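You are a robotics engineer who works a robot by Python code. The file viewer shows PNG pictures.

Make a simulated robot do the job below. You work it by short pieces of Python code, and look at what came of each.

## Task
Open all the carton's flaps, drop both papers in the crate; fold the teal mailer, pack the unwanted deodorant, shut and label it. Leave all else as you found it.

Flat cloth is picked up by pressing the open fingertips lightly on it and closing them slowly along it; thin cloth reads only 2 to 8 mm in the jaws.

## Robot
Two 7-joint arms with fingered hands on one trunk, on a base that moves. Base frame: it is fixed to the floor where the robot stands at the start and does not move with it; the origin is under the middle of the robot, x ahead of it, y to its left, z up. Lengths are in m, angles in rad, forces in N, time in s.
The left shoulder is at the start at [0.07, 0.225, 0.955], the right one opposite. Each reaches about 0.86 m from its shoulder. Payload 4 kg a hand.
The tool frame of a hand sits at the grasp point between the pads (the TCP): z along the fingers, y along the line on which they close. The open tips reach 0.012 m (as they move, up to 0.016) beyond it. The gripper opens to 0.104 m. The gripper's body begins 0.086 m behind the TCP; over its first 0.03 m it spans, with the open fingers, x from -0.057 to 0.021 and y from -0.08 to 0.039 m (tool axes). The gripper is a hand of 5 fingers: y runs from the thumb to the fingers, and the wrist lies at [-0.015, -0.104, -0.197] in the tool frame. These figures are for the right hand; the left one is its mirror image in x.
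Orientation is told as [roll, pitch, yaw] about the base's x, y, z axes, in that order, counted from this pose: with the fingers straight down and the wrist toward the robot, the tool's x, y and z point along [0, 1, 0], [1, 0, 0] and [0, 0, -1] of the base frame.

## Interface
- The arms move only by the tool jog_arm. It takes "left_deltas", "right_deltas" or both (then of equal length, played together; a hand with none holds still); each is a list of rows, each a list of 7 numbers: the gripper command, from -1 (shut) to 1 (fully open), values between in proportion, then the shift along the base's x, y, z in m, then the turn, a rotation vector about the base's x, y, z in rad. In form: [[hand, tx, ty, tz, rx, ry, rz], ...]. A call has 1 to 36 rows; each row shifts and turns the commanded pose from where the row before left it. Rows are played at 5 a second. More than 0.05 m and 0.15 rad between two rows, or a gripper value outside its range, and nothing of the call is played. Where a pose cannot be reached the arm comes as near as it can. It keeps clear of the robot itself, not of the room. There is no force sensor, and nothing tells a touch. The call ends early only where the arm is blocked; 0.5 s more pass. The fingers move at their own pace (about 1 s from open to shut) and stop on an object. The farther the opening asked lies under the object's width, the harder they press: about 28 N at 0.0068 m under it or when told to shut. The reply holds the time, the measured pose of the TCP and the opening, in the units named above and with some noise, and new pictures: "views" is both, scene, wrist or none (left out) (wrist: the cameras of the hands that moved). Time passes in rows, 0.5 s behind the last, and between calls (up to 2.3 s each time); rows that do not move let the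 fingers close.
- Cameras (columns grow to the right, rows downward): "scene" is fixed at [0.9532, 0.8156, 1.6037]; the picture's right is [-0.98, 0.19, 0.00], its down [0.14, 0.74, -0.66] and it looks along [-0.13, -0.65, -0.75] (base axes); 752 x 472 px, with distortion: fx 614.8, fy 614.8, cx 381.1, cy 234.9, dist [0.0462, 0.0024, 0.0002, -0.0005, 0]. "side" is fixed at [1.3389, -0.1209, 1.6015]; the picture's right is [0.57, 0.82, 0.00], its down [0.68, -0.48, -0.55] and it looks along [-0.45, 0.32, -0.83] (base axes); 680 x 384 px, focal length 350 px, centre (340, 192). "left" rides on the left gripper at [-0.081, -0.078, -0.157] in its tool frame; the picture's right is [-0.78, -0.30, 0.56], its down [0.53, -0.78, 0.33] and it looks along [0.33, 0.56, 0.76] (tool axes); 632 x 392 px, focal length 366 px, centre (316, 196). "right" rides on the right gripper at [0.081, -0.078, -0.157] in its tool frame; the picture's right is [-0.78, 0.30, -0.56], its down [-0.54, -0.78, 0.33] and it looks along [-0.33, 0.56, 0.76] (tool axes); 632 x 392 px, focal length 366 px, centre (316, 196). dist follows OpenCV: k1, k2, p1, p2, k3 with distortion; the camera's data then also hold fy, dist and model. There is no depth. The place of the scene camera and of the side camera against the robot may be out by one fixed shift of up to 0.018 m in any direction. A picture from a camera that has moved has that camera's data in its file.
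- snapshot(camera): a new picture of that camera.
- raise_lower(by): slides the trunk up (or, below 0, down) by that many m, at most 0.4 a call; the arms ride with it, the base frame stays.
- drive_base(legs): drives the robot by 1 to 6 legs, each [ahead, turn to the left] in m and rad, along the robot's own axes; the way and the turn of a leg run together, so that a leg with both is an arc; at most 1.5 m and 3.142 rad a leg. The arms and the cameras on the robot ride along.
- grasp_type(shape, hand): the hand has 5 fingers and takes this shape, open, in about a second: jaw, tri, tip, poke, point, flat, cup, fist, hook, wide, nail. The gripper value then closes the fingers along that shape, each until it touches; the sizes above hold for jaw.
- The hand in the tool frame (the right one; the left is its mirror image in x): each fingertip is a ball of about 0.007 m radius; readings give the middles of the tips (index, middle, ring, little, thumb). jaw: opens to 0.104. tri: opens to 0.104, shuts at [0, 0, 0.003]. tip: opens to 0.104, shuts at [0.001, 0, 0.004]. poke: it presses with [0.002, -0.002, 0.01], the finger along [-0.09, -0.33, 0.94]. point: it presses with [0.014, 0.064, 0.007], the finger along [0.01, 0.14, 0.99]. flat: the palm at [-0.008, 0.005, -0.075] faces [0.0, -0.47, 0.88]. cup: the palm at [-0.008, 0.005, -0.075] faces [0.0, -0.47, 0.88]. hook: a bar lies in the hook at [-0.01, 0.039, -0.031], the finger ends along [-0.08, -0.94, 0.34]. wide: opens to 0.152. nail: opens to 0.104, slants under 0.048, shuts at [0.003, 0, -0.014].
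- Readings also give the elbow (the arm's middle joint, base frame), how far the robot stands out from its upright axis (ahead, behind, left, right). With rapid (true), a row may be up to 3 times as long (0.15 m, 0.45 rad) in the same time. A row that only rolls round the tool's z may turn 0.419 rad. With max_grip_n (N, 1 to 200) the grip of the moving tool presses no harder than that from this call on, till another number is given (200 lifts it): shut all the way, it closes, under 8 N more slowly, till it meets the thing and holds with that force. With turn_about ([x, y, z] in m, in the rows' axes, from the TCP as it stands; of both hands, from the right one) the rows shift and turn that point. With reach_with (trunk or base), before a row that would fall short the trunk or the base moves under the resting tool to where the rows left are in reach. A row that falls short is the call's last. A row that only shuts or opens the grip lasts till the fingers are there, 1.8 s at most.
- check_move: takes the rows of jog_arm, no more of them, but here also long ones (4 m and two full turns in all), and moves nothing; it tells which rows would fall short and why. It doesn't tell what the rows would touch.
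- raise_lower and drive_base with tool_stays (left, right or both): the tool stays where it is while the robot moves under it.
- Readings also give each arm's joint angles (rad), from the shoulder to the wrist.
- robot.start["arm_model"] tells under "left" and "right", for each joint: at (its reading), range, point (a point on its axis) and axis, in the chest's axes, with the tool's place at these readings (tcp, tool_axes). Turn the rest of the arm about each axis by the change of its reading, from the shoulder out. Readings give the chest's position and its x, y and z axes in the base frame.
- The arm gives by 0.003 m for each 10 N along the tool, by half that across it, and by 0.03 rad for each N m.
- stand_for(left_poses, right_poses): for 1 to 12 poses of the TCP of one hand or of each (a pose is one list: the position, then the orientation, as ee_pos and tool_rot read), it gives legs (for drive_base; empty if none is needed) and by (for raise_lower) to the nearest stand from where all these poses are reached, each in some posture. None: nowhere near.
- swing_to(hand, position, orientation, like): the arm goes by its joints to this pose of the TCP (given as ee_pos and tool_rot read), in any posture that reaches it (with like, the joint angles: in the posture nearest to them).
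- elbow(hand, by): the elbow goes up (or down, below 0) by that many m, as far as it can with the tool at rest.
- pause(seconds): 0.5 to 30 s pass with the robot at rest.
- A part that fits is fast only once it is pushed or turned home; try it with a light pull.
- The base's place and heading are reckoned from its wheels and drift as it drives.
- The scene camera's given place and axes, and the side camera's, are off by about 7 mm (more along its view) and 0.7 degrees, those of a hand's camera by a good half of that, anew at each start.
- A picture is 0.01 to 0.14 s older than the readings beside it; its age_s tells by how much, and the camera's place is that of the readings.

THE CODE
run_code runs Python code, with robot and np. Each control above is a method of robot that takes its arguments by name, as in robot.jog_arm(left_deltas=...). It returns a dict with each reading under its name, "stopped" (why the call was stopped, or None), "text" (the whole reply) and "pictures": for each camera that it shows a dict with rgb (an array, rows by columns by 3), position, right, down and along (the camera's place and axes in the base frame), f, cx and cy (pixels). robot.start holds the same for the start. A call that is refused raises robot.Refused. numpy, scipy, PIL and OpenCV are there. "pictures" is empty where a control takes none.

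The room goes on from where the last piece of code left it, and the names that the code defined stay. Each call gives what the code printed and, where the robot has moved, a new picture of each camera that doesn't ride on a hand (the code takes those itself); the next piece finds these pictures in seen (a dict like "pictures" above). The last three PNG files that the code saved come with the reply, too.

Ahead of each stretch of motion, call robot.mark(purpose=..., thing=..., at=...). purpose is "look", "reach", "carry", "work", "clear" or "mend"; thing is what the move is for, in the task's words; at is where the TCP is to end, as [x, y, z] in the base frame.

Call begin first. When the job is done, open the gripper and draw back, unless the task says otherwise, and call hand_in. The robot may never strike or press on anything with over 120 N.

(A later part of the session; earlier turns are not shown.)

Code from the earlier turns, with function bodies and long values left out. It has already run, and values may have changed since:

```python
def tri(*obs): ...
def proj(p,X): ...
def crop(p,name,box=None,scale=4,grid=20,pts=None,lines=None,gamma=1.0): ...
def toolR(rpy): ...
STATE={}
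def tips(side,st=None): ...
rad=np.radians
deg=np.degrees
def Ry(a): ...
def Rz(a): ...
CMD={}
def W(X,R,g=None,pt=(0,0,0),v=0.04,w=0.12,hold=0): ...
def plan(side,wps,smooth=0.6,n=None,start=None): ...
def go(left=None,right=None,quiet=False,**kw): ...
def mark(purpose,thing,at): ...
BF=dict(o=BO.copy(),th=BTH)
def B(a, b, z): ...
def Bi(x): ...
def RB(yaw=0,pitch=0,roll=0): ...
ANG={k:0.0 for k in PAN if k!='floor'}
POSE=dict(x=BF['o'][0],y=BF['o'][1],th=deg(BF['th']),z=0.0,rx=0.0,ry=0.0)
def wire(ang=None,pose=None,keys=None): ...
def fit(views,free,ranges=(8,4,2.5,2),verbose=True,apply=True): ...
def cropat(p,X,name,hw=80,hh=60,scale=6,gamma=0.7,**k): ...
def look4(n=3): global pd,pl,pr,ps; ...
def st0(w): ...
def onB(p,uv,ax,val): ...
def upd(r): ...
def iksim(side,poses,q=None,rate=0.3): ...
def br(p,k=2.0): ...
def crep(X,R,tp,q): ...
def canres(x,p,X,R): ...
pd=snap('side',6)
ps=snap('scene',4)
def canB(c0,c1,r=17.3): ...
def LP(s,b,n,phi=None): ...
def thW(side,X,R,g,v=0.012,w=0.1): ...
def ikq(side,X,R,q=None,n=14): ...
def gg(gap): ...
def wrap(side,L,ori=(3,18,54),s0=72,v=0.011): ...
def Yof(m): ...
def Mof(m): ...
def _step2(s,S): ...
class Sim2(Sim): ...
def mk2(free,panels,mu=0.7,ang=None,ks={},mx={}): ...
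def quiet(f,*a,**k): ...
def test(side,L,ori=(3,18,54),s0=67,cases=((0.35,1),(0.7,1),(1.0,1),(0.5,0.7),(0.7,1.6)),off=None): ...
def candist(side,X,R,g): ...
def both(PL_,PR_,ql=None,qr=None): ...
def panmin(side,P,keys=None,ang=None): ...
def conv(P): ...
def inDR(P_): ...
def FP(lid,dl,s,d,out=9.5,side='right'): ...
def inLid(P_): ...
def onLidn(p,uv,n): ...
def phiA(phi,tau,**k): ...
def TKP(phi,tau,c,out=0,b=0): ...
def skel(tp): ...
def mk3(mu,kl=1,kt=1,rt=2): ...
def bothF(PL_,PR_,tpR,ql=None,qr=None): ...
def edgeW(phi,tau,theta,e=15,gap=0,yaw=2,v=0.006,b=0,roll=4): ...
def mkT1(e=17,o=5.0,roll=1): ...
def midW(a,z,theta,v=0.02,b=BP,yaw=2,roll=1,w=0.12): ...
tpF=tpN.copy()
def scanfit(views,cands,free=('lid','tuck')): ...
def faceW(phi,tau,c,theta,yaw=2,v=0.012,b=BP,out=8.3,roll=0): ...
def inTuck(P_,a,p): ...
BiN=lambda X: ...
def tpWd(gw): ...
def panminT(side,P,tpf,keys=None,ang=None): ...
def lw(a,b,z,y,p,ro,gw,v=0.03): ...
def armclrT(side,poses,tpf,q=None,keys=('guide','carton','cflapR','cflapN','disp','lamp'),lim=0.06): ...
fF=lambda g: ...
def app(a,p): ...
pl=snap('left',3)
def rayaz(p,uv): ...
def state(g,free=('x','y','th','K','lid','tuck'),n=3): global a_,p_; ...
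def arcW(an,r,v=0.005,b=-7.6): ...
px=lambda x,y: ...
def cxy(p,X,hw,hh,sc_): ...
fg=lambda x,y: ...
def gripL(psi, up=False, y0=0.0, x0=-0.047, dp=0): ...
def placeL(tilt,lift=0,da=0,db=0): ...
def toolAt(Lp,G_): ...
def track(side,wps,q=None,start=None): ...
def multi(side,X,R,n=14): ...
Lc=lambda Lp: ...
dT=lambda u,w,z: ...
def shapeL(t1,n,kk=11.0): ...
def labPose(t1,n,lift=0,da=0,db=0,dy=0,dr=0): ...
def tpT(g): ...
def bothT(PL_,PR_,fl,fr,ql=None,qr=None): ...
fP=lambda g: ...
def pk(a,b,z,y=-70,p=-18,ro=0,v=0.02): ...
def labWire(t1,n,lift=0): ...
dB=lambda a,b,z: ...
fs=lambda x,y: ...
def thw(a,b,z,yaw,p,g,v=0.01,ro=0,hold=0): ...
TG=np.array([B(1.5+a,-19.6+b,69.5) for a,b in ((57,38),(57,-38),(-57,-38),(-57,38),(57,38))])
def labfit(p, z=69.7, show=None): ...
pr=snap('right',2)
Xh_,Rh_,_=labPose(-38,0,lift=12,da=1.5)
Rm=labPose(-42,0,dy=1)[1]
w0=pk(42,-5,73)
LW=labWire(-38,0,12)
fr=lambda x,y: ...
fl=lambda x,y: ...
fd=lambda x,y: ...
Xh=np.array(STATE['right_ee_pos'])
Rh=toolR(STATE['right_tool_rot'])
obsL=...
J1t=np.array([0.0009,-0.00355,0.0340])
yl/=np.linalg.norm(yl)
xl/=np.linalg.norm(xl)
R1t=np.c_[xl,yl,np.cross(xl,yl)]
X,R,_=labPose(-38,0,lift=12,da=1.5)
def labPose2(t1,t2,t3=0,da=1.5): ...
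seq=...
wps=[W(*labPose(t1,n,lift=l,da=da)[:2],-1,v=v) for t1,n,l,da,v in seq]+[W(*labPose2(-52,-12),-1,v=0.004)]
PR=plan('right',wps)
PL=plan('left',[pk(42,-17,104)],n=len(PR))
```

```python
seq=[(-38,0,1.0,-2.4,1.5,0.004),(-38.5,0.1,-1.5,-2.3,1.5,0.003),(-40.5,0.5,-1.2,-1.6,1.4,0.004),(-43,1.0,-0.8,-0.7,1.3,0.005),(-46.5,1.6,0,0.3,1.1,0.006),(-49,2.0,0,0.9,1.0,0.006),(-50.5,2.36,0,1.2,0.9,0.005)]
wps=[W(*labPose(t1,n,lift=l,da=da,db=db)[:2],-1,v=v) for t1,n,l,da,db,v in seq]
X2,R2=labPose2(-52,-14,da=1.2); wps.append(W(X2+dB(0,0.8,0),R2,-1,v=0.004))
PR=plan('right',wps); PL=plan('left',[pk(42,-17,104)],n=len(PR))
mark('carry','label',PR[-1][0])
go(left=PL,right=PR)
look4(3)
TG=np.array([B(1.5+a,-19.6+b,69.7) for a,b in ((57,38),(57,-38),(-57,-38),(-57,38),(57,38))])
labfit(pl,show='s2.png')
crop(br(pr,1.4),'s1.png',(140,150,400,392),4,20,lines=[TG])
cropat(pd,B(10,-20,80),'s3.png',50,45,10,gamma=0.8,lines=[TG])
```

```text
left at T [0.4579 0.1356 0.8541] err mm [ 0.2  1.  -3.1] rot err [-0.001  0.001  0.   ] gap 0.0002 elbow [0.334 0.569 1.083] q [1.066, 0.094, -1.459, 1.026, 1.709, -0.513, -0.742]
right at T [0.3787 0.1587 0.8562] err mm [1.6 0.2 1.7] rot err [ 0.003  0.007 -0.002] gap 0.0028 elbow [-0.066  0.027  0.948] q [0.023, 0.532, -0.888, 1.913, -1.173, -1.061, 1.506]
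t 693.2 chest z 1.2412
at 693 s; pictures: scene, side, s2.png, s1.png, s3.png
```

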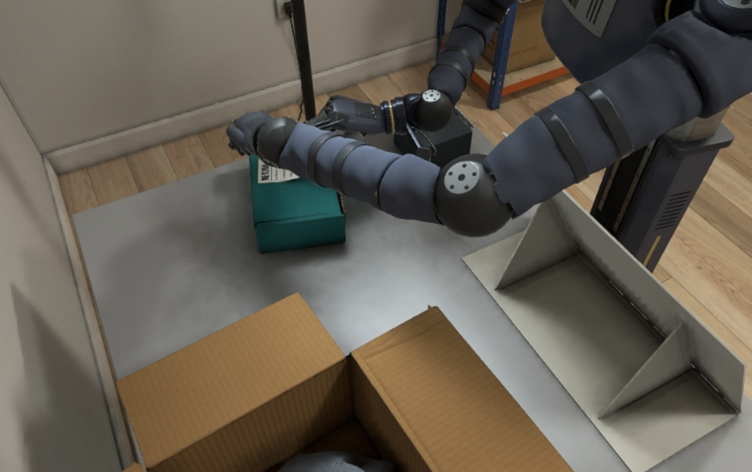

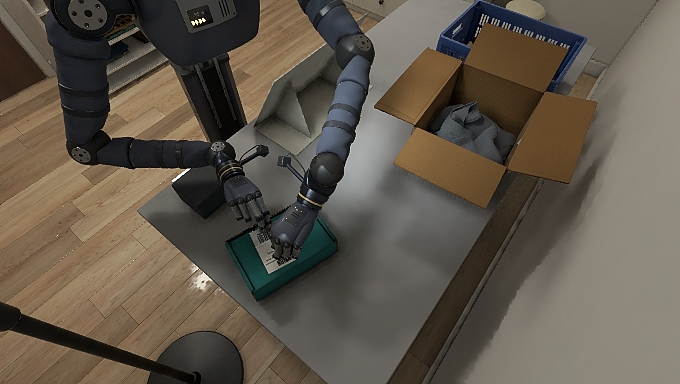

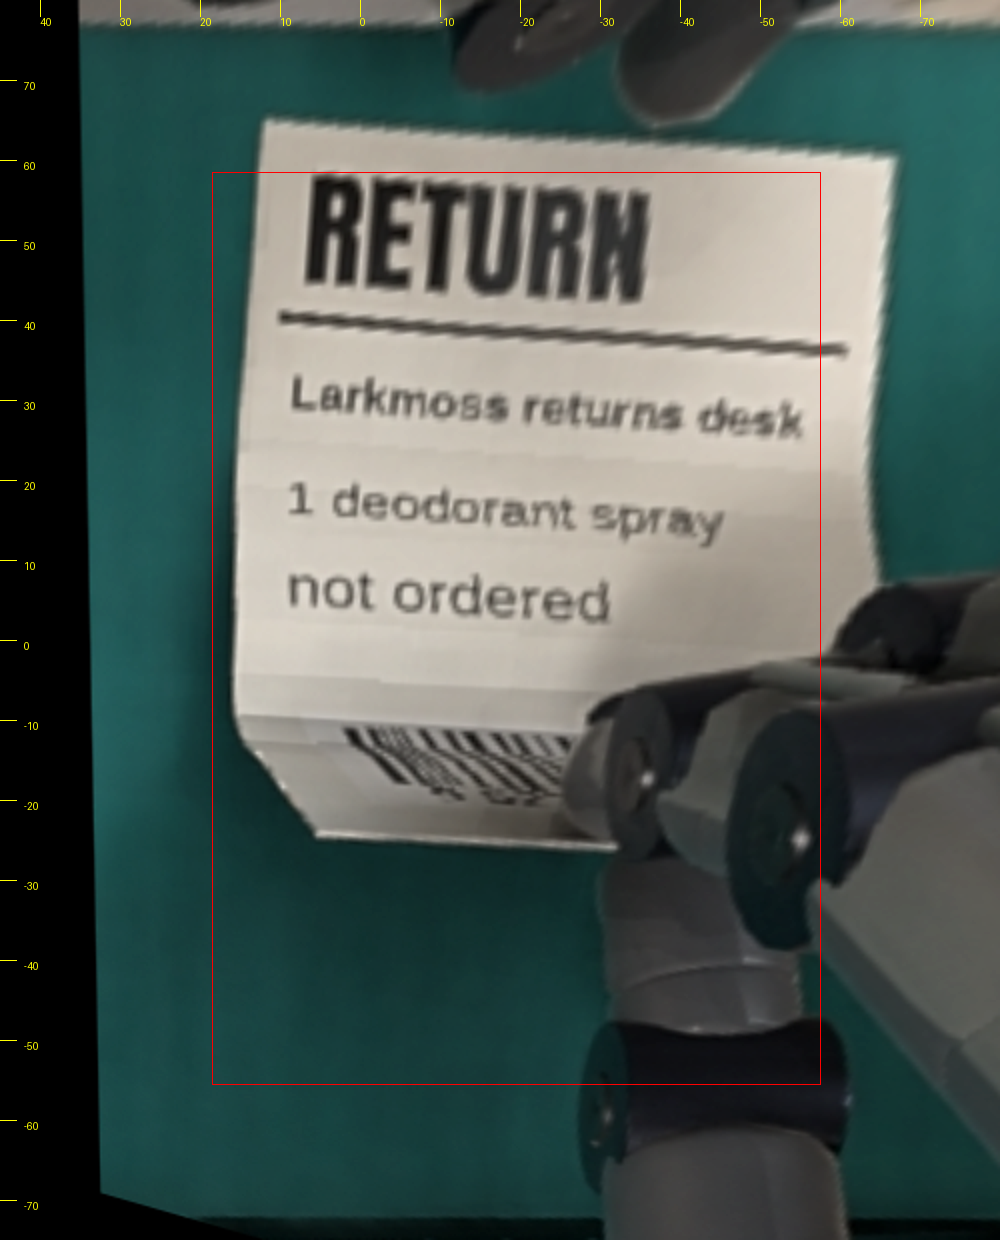

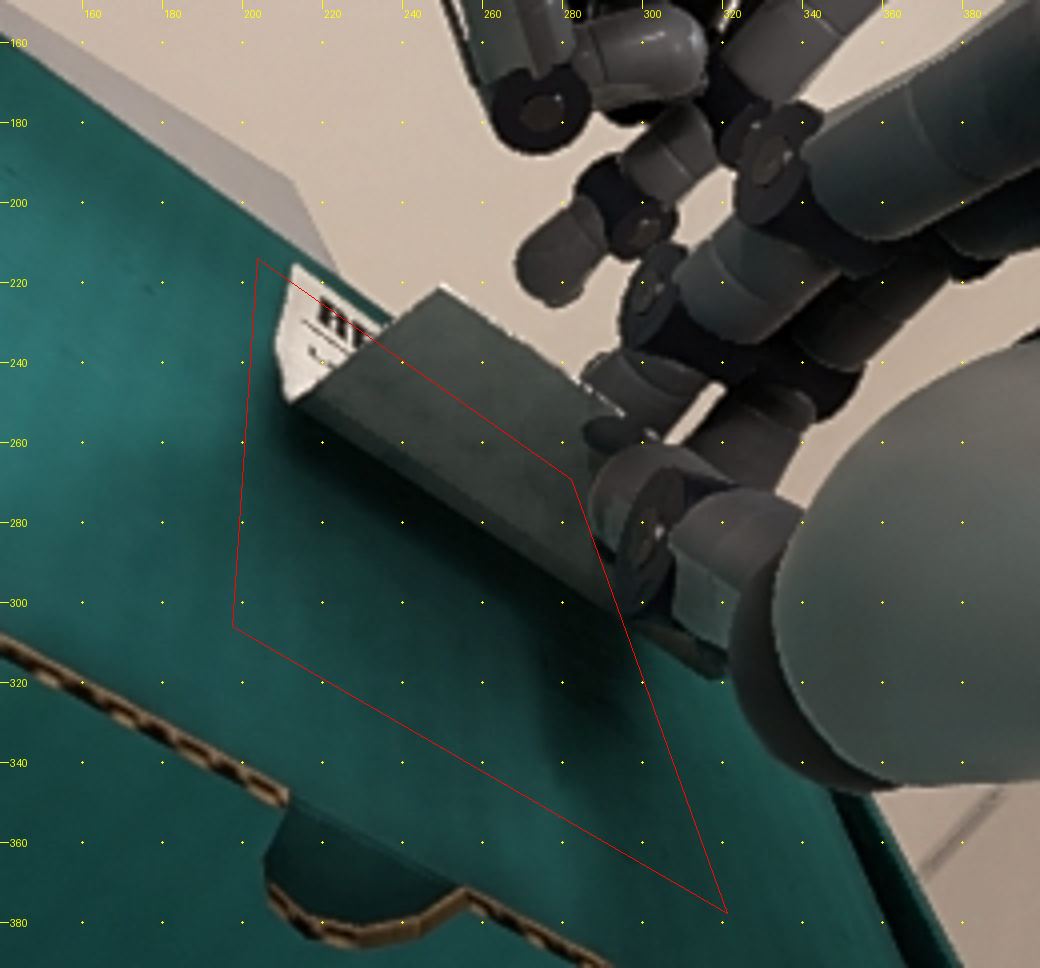

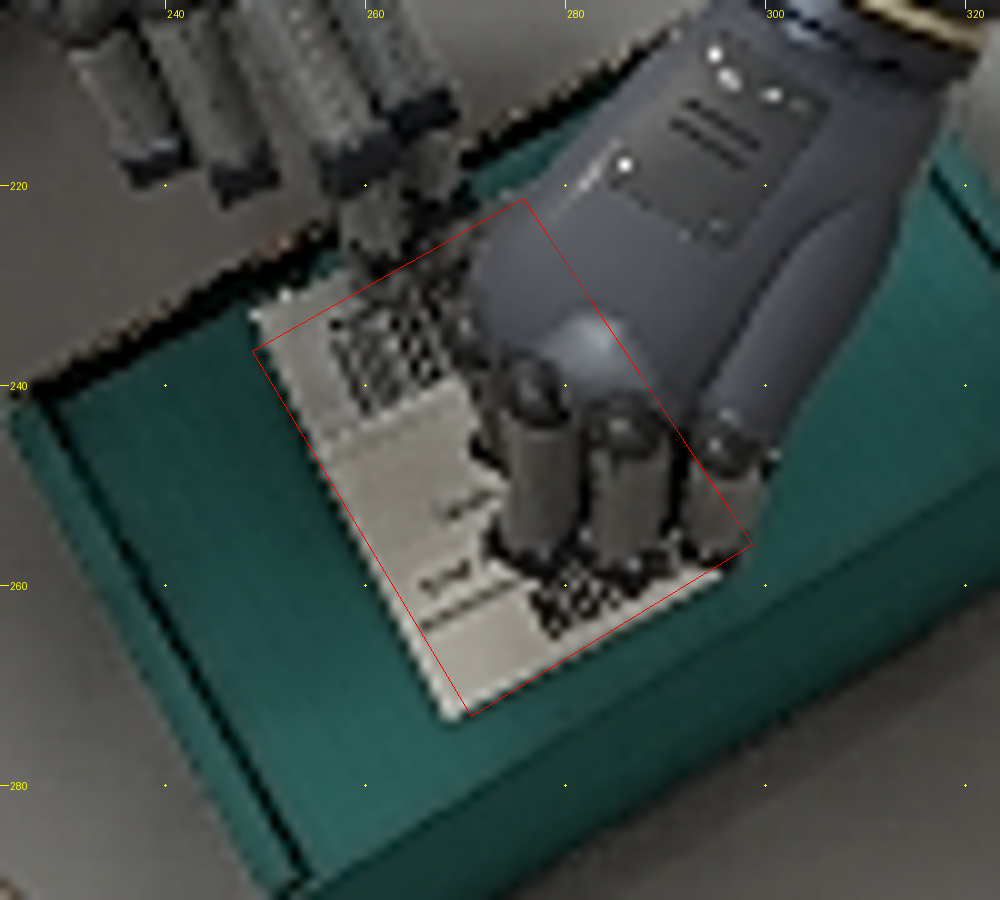

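```python
fr=lambda x,y:(140+x/4-0.5,150+y/4-0.5); fd=lambda x,y:(240+(x-165)/10,220+(y-185)/10)
rl=lambda x,y:tuple(proj(pl,B(80-y/8,45-x/8,69.7))[0])
obsL={'FL':[(pr,*fr(294,262)),(pl,*rl(264,119))],'FR':[(pl,*rl(899,156)),(pd,*fd(450,724))],'J2L':[(pr,*fr(275,342)),(pl,*rl(238,452))],'J1L':[(pr,*fr(287,405)),(pl,*rl(235,725))],'NL':[(pr,*fr(441,283)),(pl,*rl(317,837))],'NR':None}
for k,o in obsL.items():
    if o: r=tri(*o); print(k,Bi(r[0]).round(1),np.round(r[1],4))
print('FR side only',onB(pd,fd(450,724),2,70.3),'FL right only',onB(pr,fr(294,262),2,70.3))
print('tips',BiN(tips('right'))[[0,1,4]].tolist())
cropat(ps,B(30,10,70),'s1.png',35,25,14,gamma=0.8,lines=[TG])
```

```text
FL [63.7 12.2 71.4] [0.0004 0.0004]
FR [ 58.  -63.5  73.1] [0.001 0.001]
J2L [22.7 15.5 71.1] [0.0002 0.0002]
J1L [-13.7  18.   77.4] [0.0002 0.0002]
NL [-37.   20.7 108.5] [0.0003 0.0003]
FR side only [ 57.5 -62.5  70.3] FL right only [67.7 11.  70.3]
tips [[-29.8, -7.5, 107.8], [-32.0, -24.0, 110.9], [-41.1, -16.4, 102.2]]
at 693 s; pictures: s1.png
```

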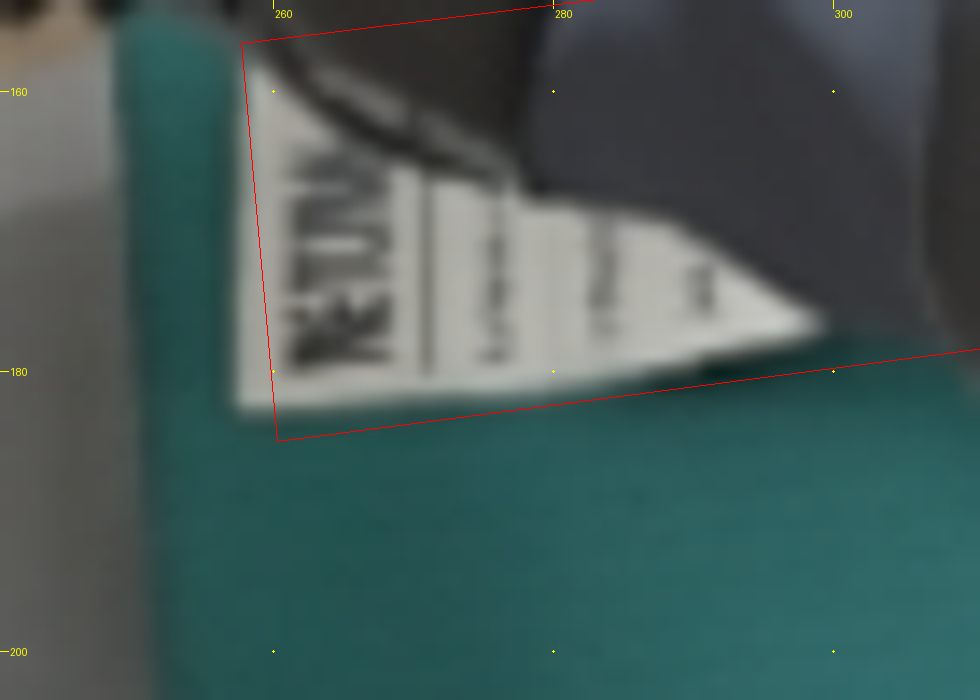

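```python
X0,Rr,_=CMD['right']
PR=plan('right',[W(X0+dB(-3.0,-1.9,1.0),Rz(4.4)@Rr,-1,v=0.001,w=0.02)])
print(len(PR),armclrT('right',PR,tpT))
go(right=PR)
look4(3)
labfit(pl,show='s2.png')
cropat(ps,B(30,10,70),'s1.png',35,25,14,gamma=0.8,lines=[TG])
cropat(pd,B(10,-20,80),'s3.png',50,45,10,gamma=0.8,lines=[TG])
```

```text
7 ('disp/wrist@0:38', np.float64(0.0001), array([ 0.02,  0.6 , -0.9 ,  1.93, -1.18, -0.99,  1.55]))
right at T [0.375  0.1563 0.8575] err mm [ 1.7 -1.3  2. ] rot err [ 0.001  0.006 -0.004] gap 0.0024 elbow [-0.075  0.009  0.956] q [0.017, 0.595, -0.892, 1.939, -1.166, -0.991, 1.539]
t 694.9 chest z 1.2412
at 695 s; pictures: scene, side, s2.png, s1.png, s3.png
```

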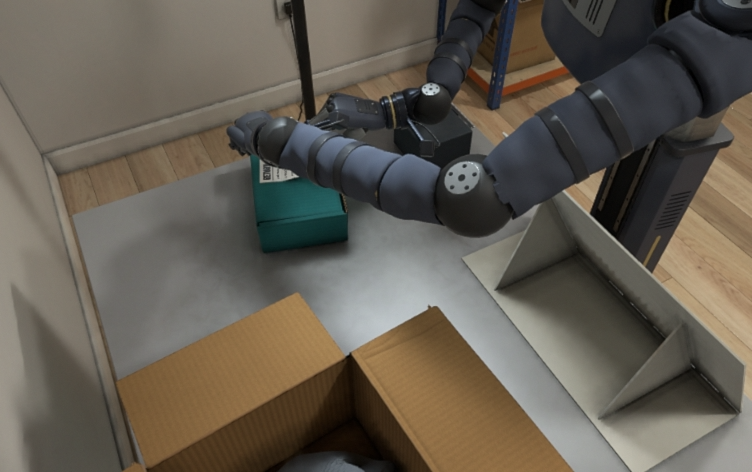

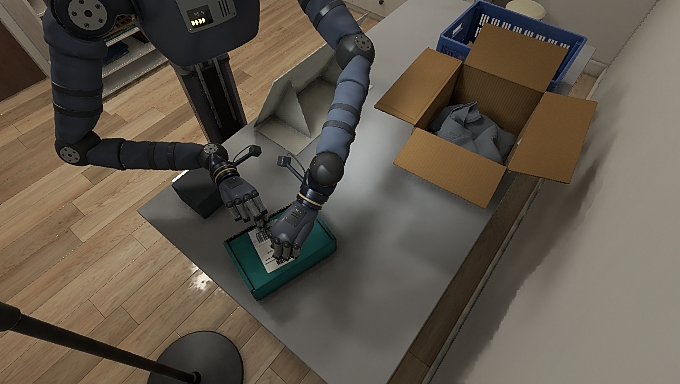

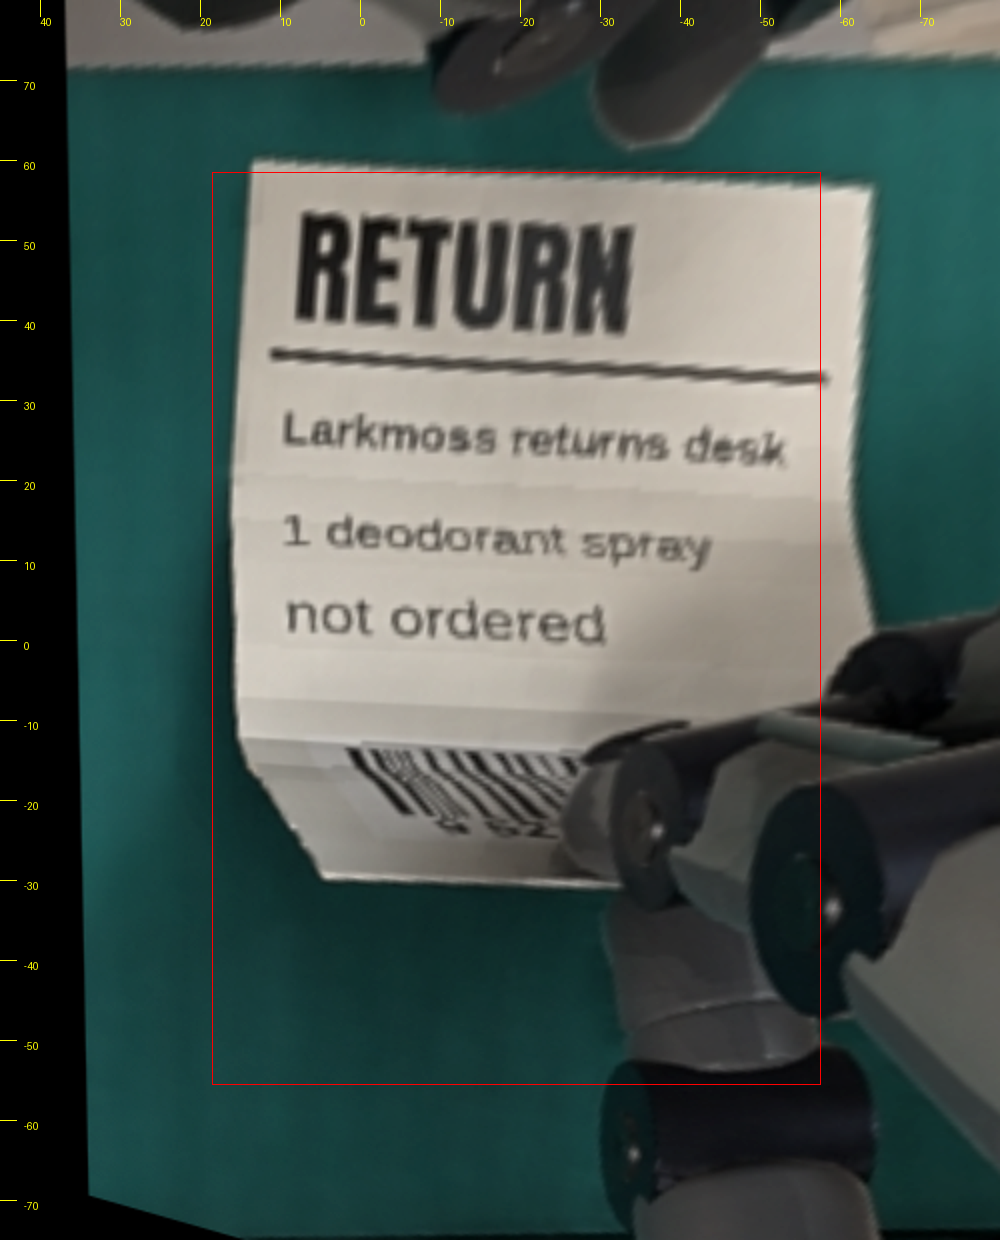

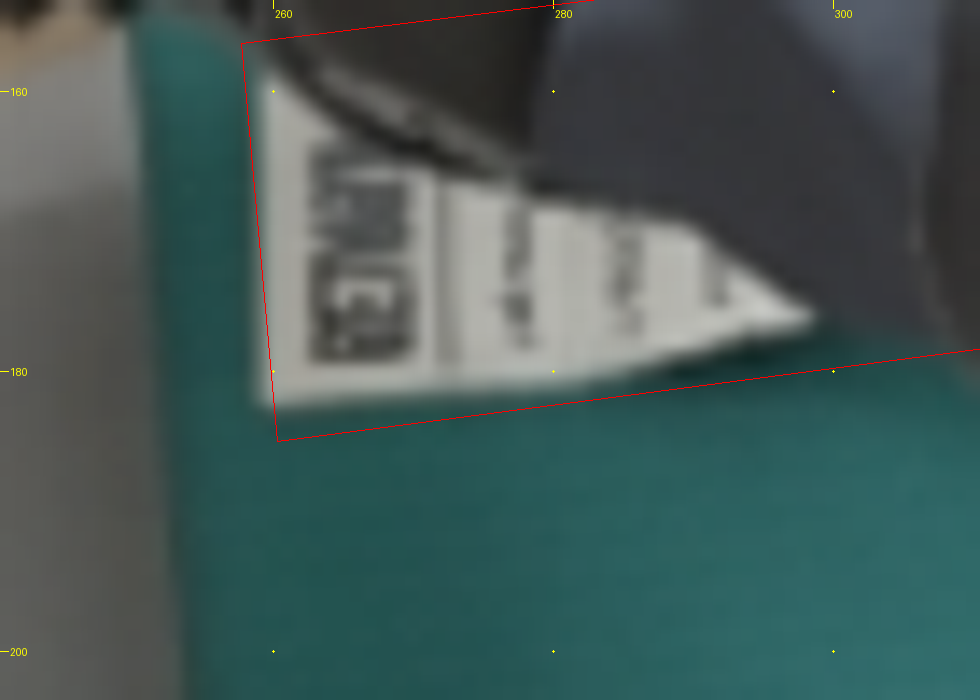

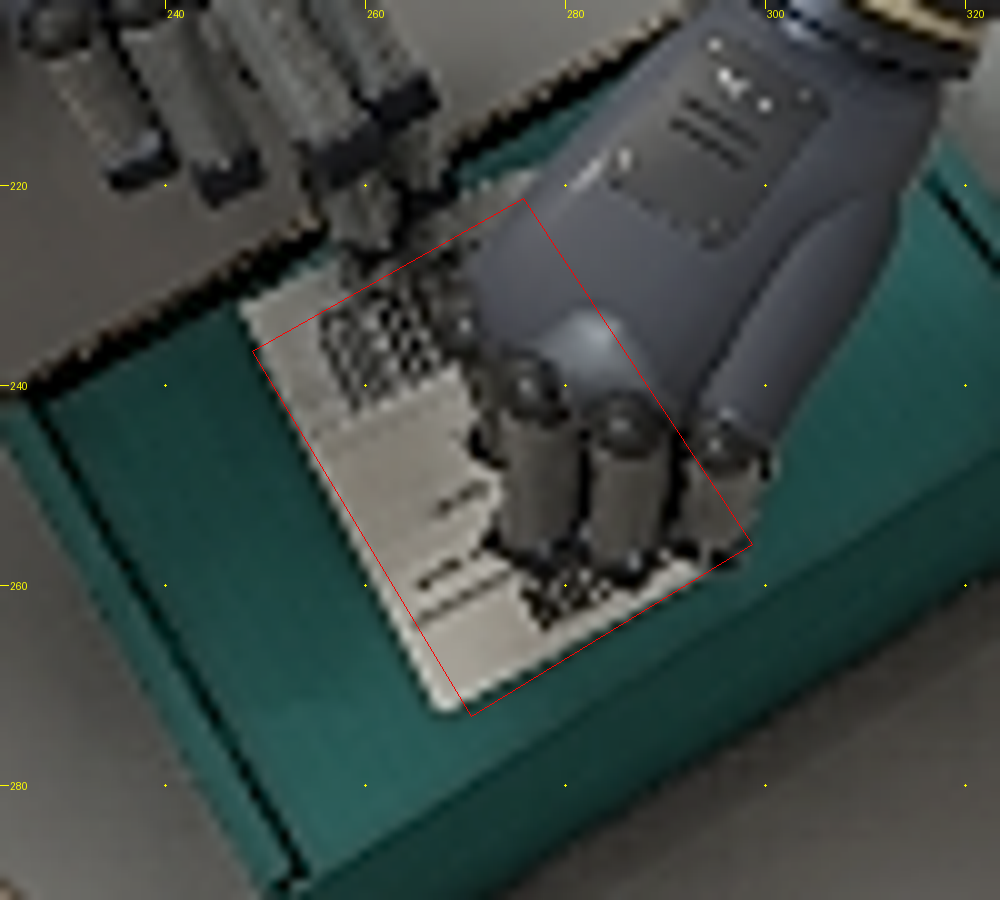

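```python
rl=lambda x,y,o=BF['o'].copy(),th=BF['th']:tuple(proj(pl,o+np.array([np.cos(th)*(80-y/8)-np.sin(th)*(45-x/8),np.sin(th)*(80-y/8)+np.cos(th)*(45-x/8),69.7])/1000)[0])
uvFL,uvFR,uvJ2=rl(252,159),rl(875,187),rl(231,490)
fs=lambda x,y:(260+(x-273)/14,160+(y-91)/14)
POSE['x']-=0.003; app({},{})
a_,p_=fit([ps,pd,pr,pl],['x','y','th'],apply=True)
FL=tri((pl,*uvFL),(ps,*fs(255,409)))[0]; FR=tri((pl,*uvFR),(pd,*fd(440,717)))[0]
print('FL',Bi(FL).round(1),onB(ps,fs(255,409),2,71),onB(pl,uvFL,2,71),'FR',Bi(FR).round(1),onB(pd,fd(440,717),2,71),onB(pl,uvFR,2,71),'J2L',onB(pl,uvJ2,2,71))
print('tips',BiN(tips('right'))[[0,1,4]].tolist(),Bi(tips('left')[0]).round(1))
TG=np.array([B(1.0+a,-19.6+b,70.5) for a,b in ((57,38),(57,-38),(-57,-38),(-57,38),(57,38))])
labfit(pl,z=71,show='s2.png')
```

```text
n {'floor': 88, 'F': 45, 'K': 130, 'FL': 10, 'KL': 20, 'L1': 91, 'lid': 64, 'KR': 2, 'R1': 85, 'L2': 34, 'R2': 38, 'tuck': 1} med res 0.34
{'x': 0.9437, 'y': -0.0226, 'th': 0.1} centre T [0.4174 0.164  0.    ]
FL [63.6 11.8 70. ] [63.8 12.1 71. ] [62.  12.7 71. ] FR [ 57.5 -64.6  71.2] [ 57.2 -64.9  71. ] [ 57.7 -64.5  71. ] J2L [21.  15.7 71. ]
tips [[-30.3, -10.9, 110.6], [-31.4, -28.1, 111.4], [-41.3, -20.2, 103.5]] [ 45.7 -17.4 103.4]
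at 695 s; pictures: s2.png
```

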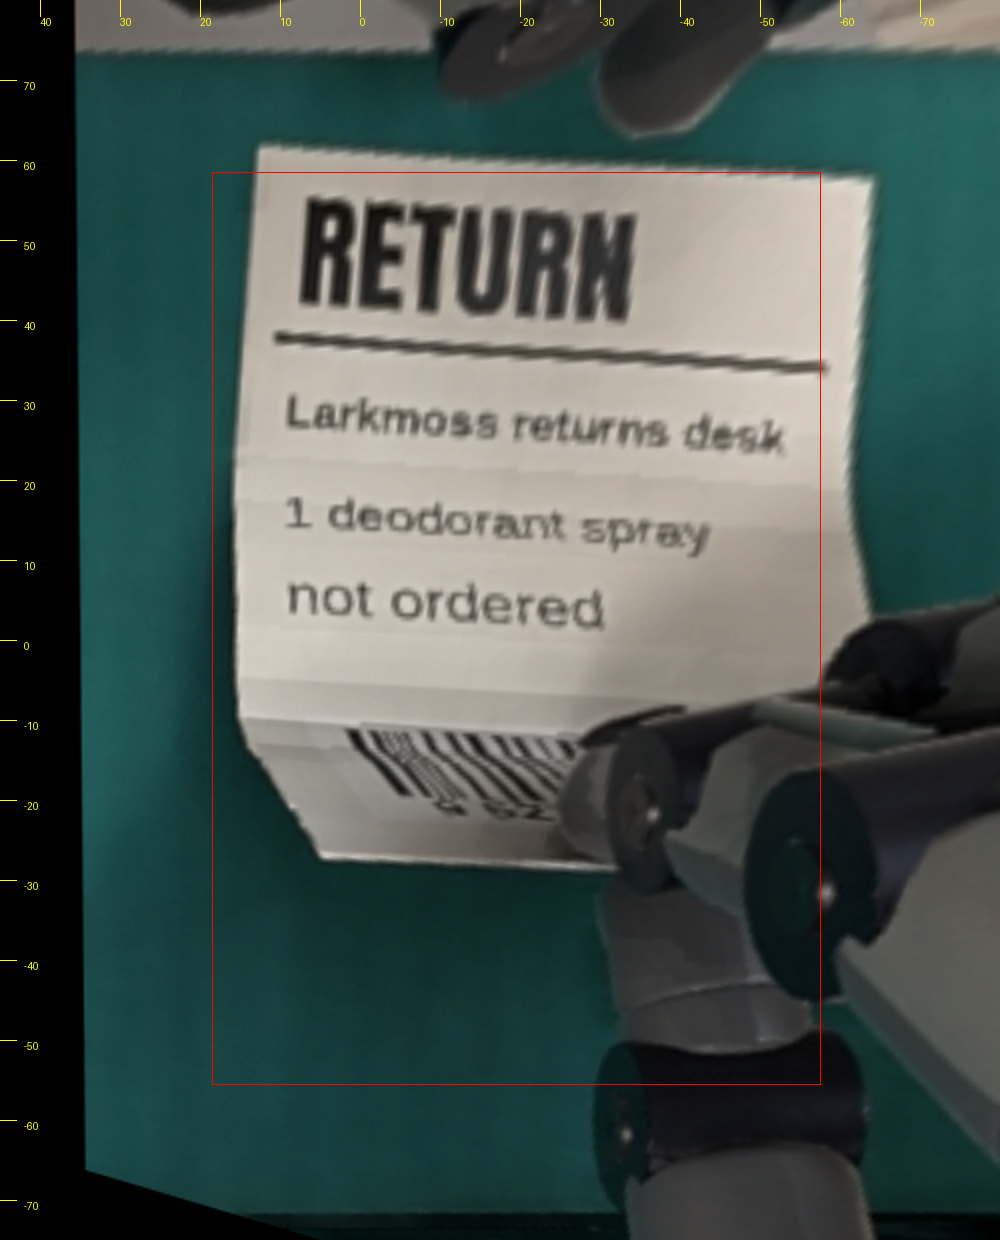

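```python
PL=plan('left',[pk(35,-24,84,v=0.008),pk(34,-24,70.0,v=0.003)])
X0,Rr,_=CMD['right']
Xo=X0+Rr@np.array([0,0.005,0])
print(bothT(PL[-1:]*3,[(Xo,Rr,-0.65)]*3,fP,tpT)[0],armclrT('left',PL,fP))
mark('work','label',PL[-1][0])
go(left=PL)
print('left tip',Bi(tips('left')[0]).round(1))
mark('clear','label',Xo)
go(right=plan('right',[W(Xo,Rr,-0.65,hold=3),W(Xo,Rr,-0.65,hold=2)]))
upd(robot.pause(seconds=0.5))
print('tips',BiN(tips('right'))[[0,1,4]].tolist(),Bi(tips('left')[0]).round(1),STATE['right_finger_gap'])
look4(3)
crop(br(pr,1.4),'s1.png',(140,150,400,392),4,20,lines=[TG])
crop(br(pl,1.4),'s2.png',(280,100,632,392),3.5,20,lines=[TG])
```

```text
[(25, 0, 'palm', 'middleM'), (25, 1, 'palm', 'middleM')] ('guide/arm@9:58', np.float64(0.0001), array([ 1.01,  0.07, -1.48,  0.99,  1.7 , -0.46, -0.77]))
left at T [0.4461 0.131  0.8291] err mm [ 0.9 -0.9  5.9] rot err [-0.011 -0.003  0.003] gap 0.0002 elbow [0.325 0.562 1.069] q [1.016, 0.073, -1.475, 0.995, 1.719, -0.457, -0.785]
t 697.3 chest z 1.2421
left tip [ 36.2 -25.3  76.8]
right at T [0.3783 0.1575 0.8602] err mm [1.2 0.4 1. ] rot err [ 0.001  0.005 -0.004] gap 0.0174 elbow [-0.069  0.013  0.961] q [0.026, 0.59, -0.888, 1.937, -1.154, -0.988, 1.529]
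t 700.2 chest z 1.242
tips [[-21.7, -6.6, 118.6], [-21.7, -25.2, 120.3], [-44.7, -19.1, 95.3]] [ 36.3 -25.9  76.4] 0.0176
at 701 s; pictures: scene, side, s1.png, s2.png
```

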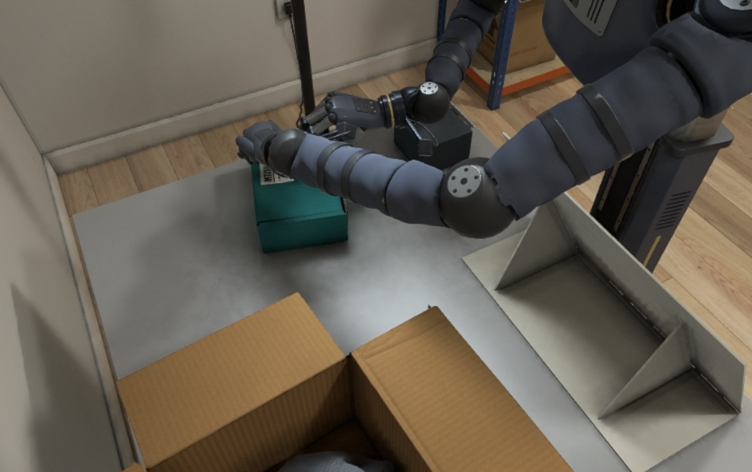

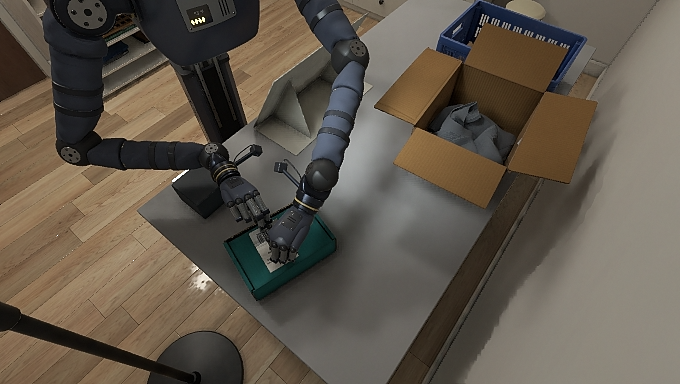

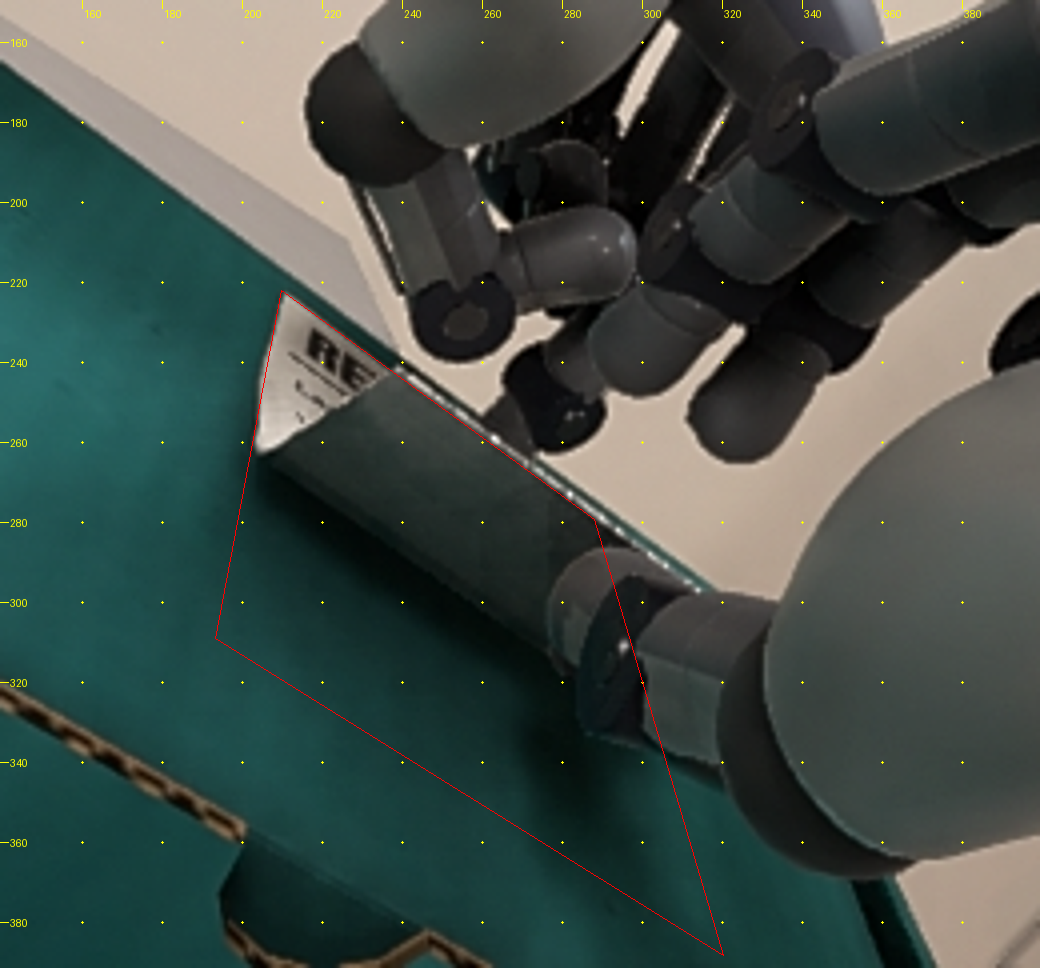

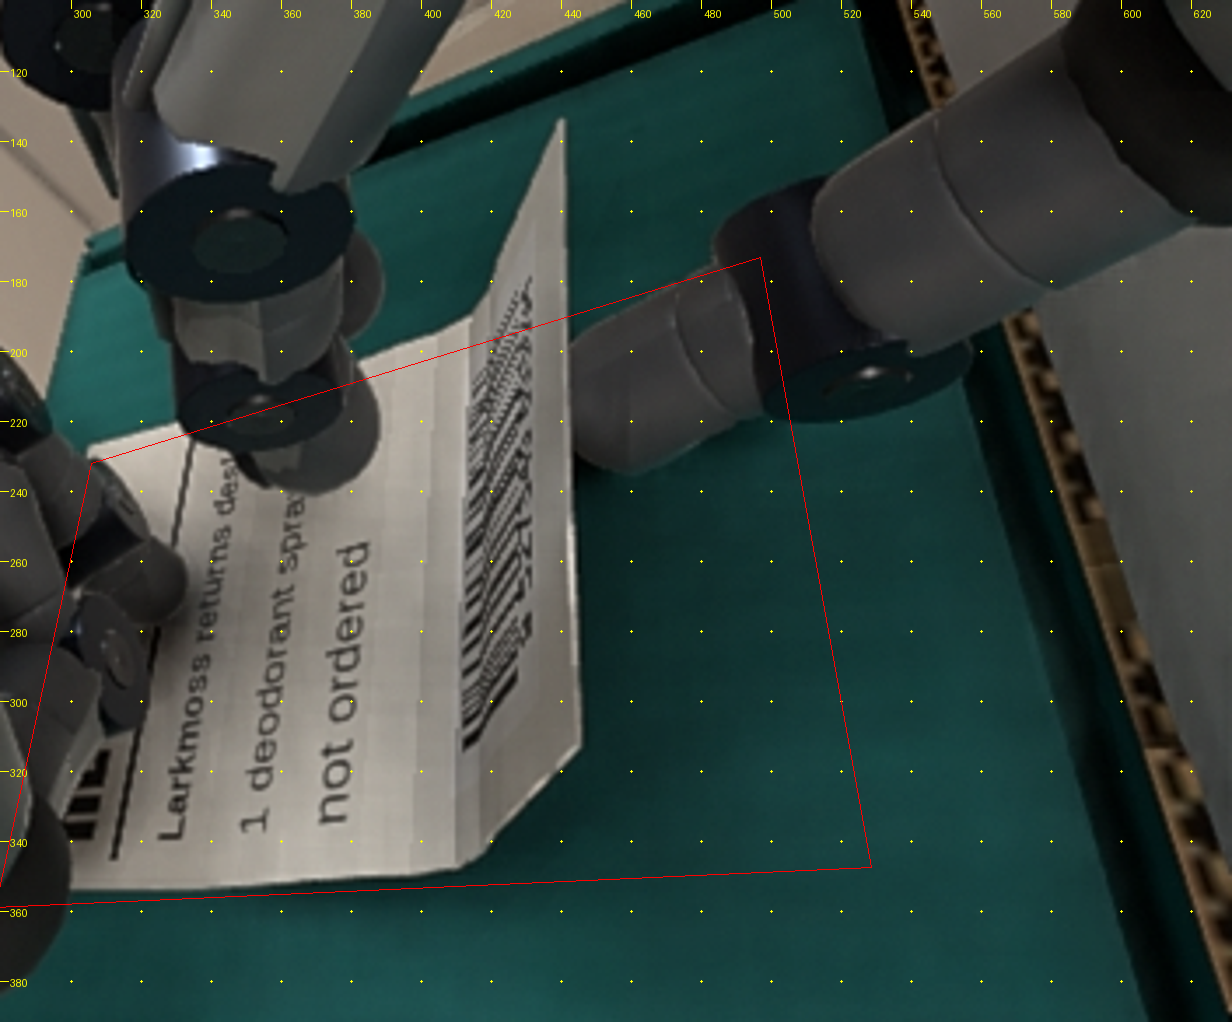

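```python
X0,Rr,g0=CMD['right']
PR=plan('right',[W(X0+dB(-7,0,-9),Rr,g0,v=0.003),W(X0+dB(-19,0,-11),Rr,g0,v=0.002)])
print(len(PR),armclrT('right',PR,tpT),panminT('right',PR,tpT,keys=['lid','F']))
mark('clear','label',PR[-1][0])
go(right=PR)
print('tips',BiN(tips('right'))[[0,1,4]].tolist(),Bi(tips('left')[0]).round(1),STATE['right_finger_gap'])
look4(3)
crop(br(pr,1.4),'s1.png',(140,150,400,392),4,20,lines=[TG])
crop(br(pl,1.4),'s2.png',(280,100,632,392),3.5,20,lines=[TG])
```

```text
13 ('disp/wrist@12:31', np.float64(0.0), array([-0.02,  0.6 , -0.91,  1.93, -1.23, -1.  ,  1.58])) lid/thumb@12:12 F/thumb@12:10
right at T [0.359  0.1613 0.8495] err mm [ 0.6 -1.5  1.3] rot err [ 0.001  0.005 -0.004] gap 0.0189 elbow [-0.088  0.013  0.96 ] q [-0.021, 0.597, -0.901, 1.941, -1.216, -1.002, 1.569]
t 703.5 chest z 1.242
tips [[-41.3, -8.7, 107.7], [-41.3, -27.3, 109.4], [-65.7, -20.8, 83.6]] [ 36.2 -26.5  76.6] 0.0189
at 704 s; pictures: scene, side, s1.png, s2.png
```

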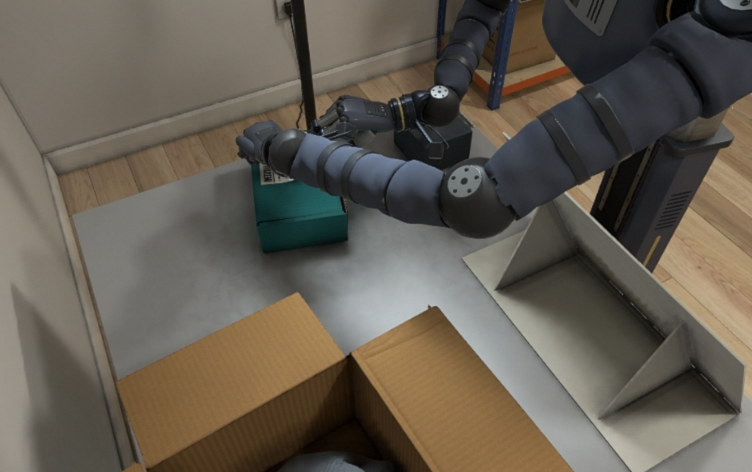

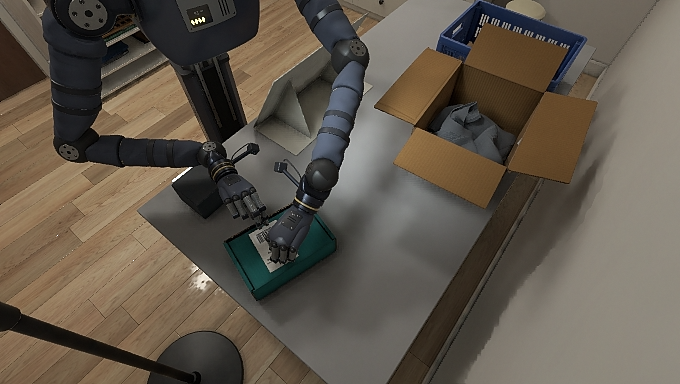

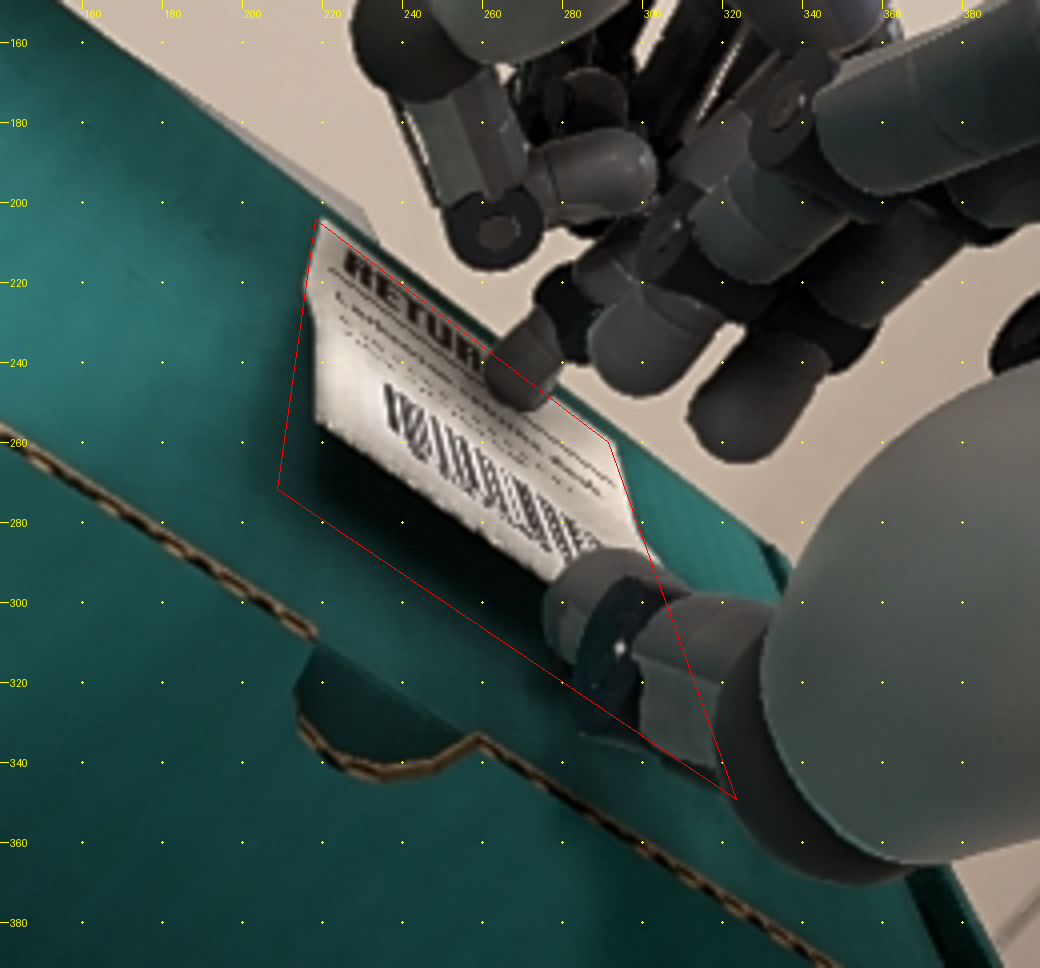

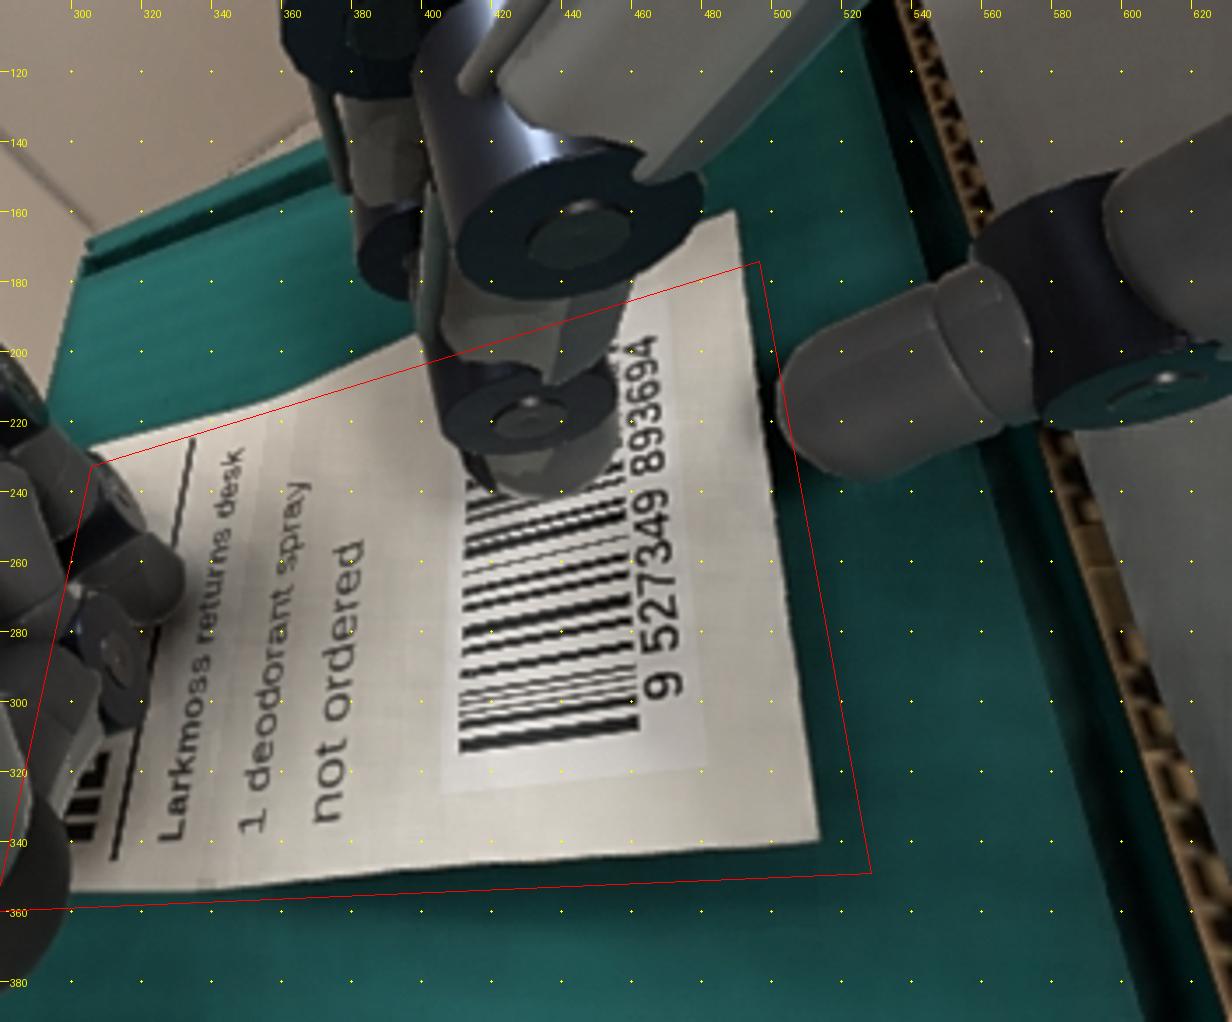

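```python
X0,Rr,g0=CMD['right']
PR=plan('right',[W(X0+dB(-14,0,4),Rr,g0,v=0.008),W(B(-92,-19,112),RB(-1,-25,0),0.1,v=0.015)])
Xe,Re,_=PR[-1]; qr=iksim('right',PR)[-1][0]; Lnow=[tuple(CMD['left'])]
print(len(PR),bothT(Lnow,PR,fP,tpT)[0],panminT('right',PR,tpT,keys=['lid','F']),armclrT('right',PR,tpT))
for tp_ in (tpT(1),tpF): print(bothT(Lnow*2,[(Xe,Re,1)]*2,fP,lambda g:tp_,None,qr)[0][0],panminT('right',[(Xe,Re,1)],lambda g:tp_,keys=['lid','F']))
for ro in (-3,0,3):
    s=tuple(st0(midW(5,69,25,b=-22.6,roll=ro,yaw=-3))); print(ro,BiN(s[0]+tpF@s[1].T).tolist())
wps=[midW(-8,110,22,b=-21.5,roll=-3,yaw=-3,v=0.025),midW(6,84,25,b=-22.6,roll=-3,yaw=-3,v=0.015),midW(6,68.5,25,b=-22.6,roll=-3,yaw=-3,v=0.005),midW(-46,67,25,b=-19.2,roll=-3,yaw=-3,v=0.007)]
PW=plan('right',wps,start=[Xe,Re,1.0])
print(len(PW),bothT(Lnow,PW,fP,fF,None,qr)[0],armclrT('right',PW,fF,qr))
```

```text
8 [(44, 0, 'thumbP', 'indexM'), (48, 1, 'thumbP', 'indexM')] lid/thumb@0:12 F/thumb@0:10 ('disp/wrist@0:32', np.float64(0.0002), array([-0.  ,  0.62, -0.81,  2.22, -0.55, -1.22,  1.17]))
(39, 0, 'palm', 'middleM') 
(14, 0, 'palm', 'middle') 
-3 [[-3.7, 1.0, 73.5], [4.7, -22.0, 68.9], [-5.1, -44.0, 73.0], [-31.5, -63.9, 80.5], [-46.7, 34.2, 82.2]]
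0 [[-3.9, 0.6, 74.7], [4.7, -22.0, 68.9], [-4.8, -44.3, 71.8], [-31.1, -64.9, 78.3], [-47.4, 32.9, 84.9]]
3 [[-4.2, 0.2, 75.8], [4.7, -22.0, 69.0], [-4.6, -44.5, 70.7], [-30.6, -65.7, 76.0], [-48.0, 31.5, 87.6]]
18 [(7, 5, 'thumbM', 'index'), (8, 6, 'thumbM', 'index')] ('disp/wrist@17:34 table/middle@17:59', np.float64(0.0001), array([-0.1 ,  0.49, -0.83,  2.08, -0.54, -1.27,  1.13]))
at 704 s; pictures: none, as the robot has not moved
```

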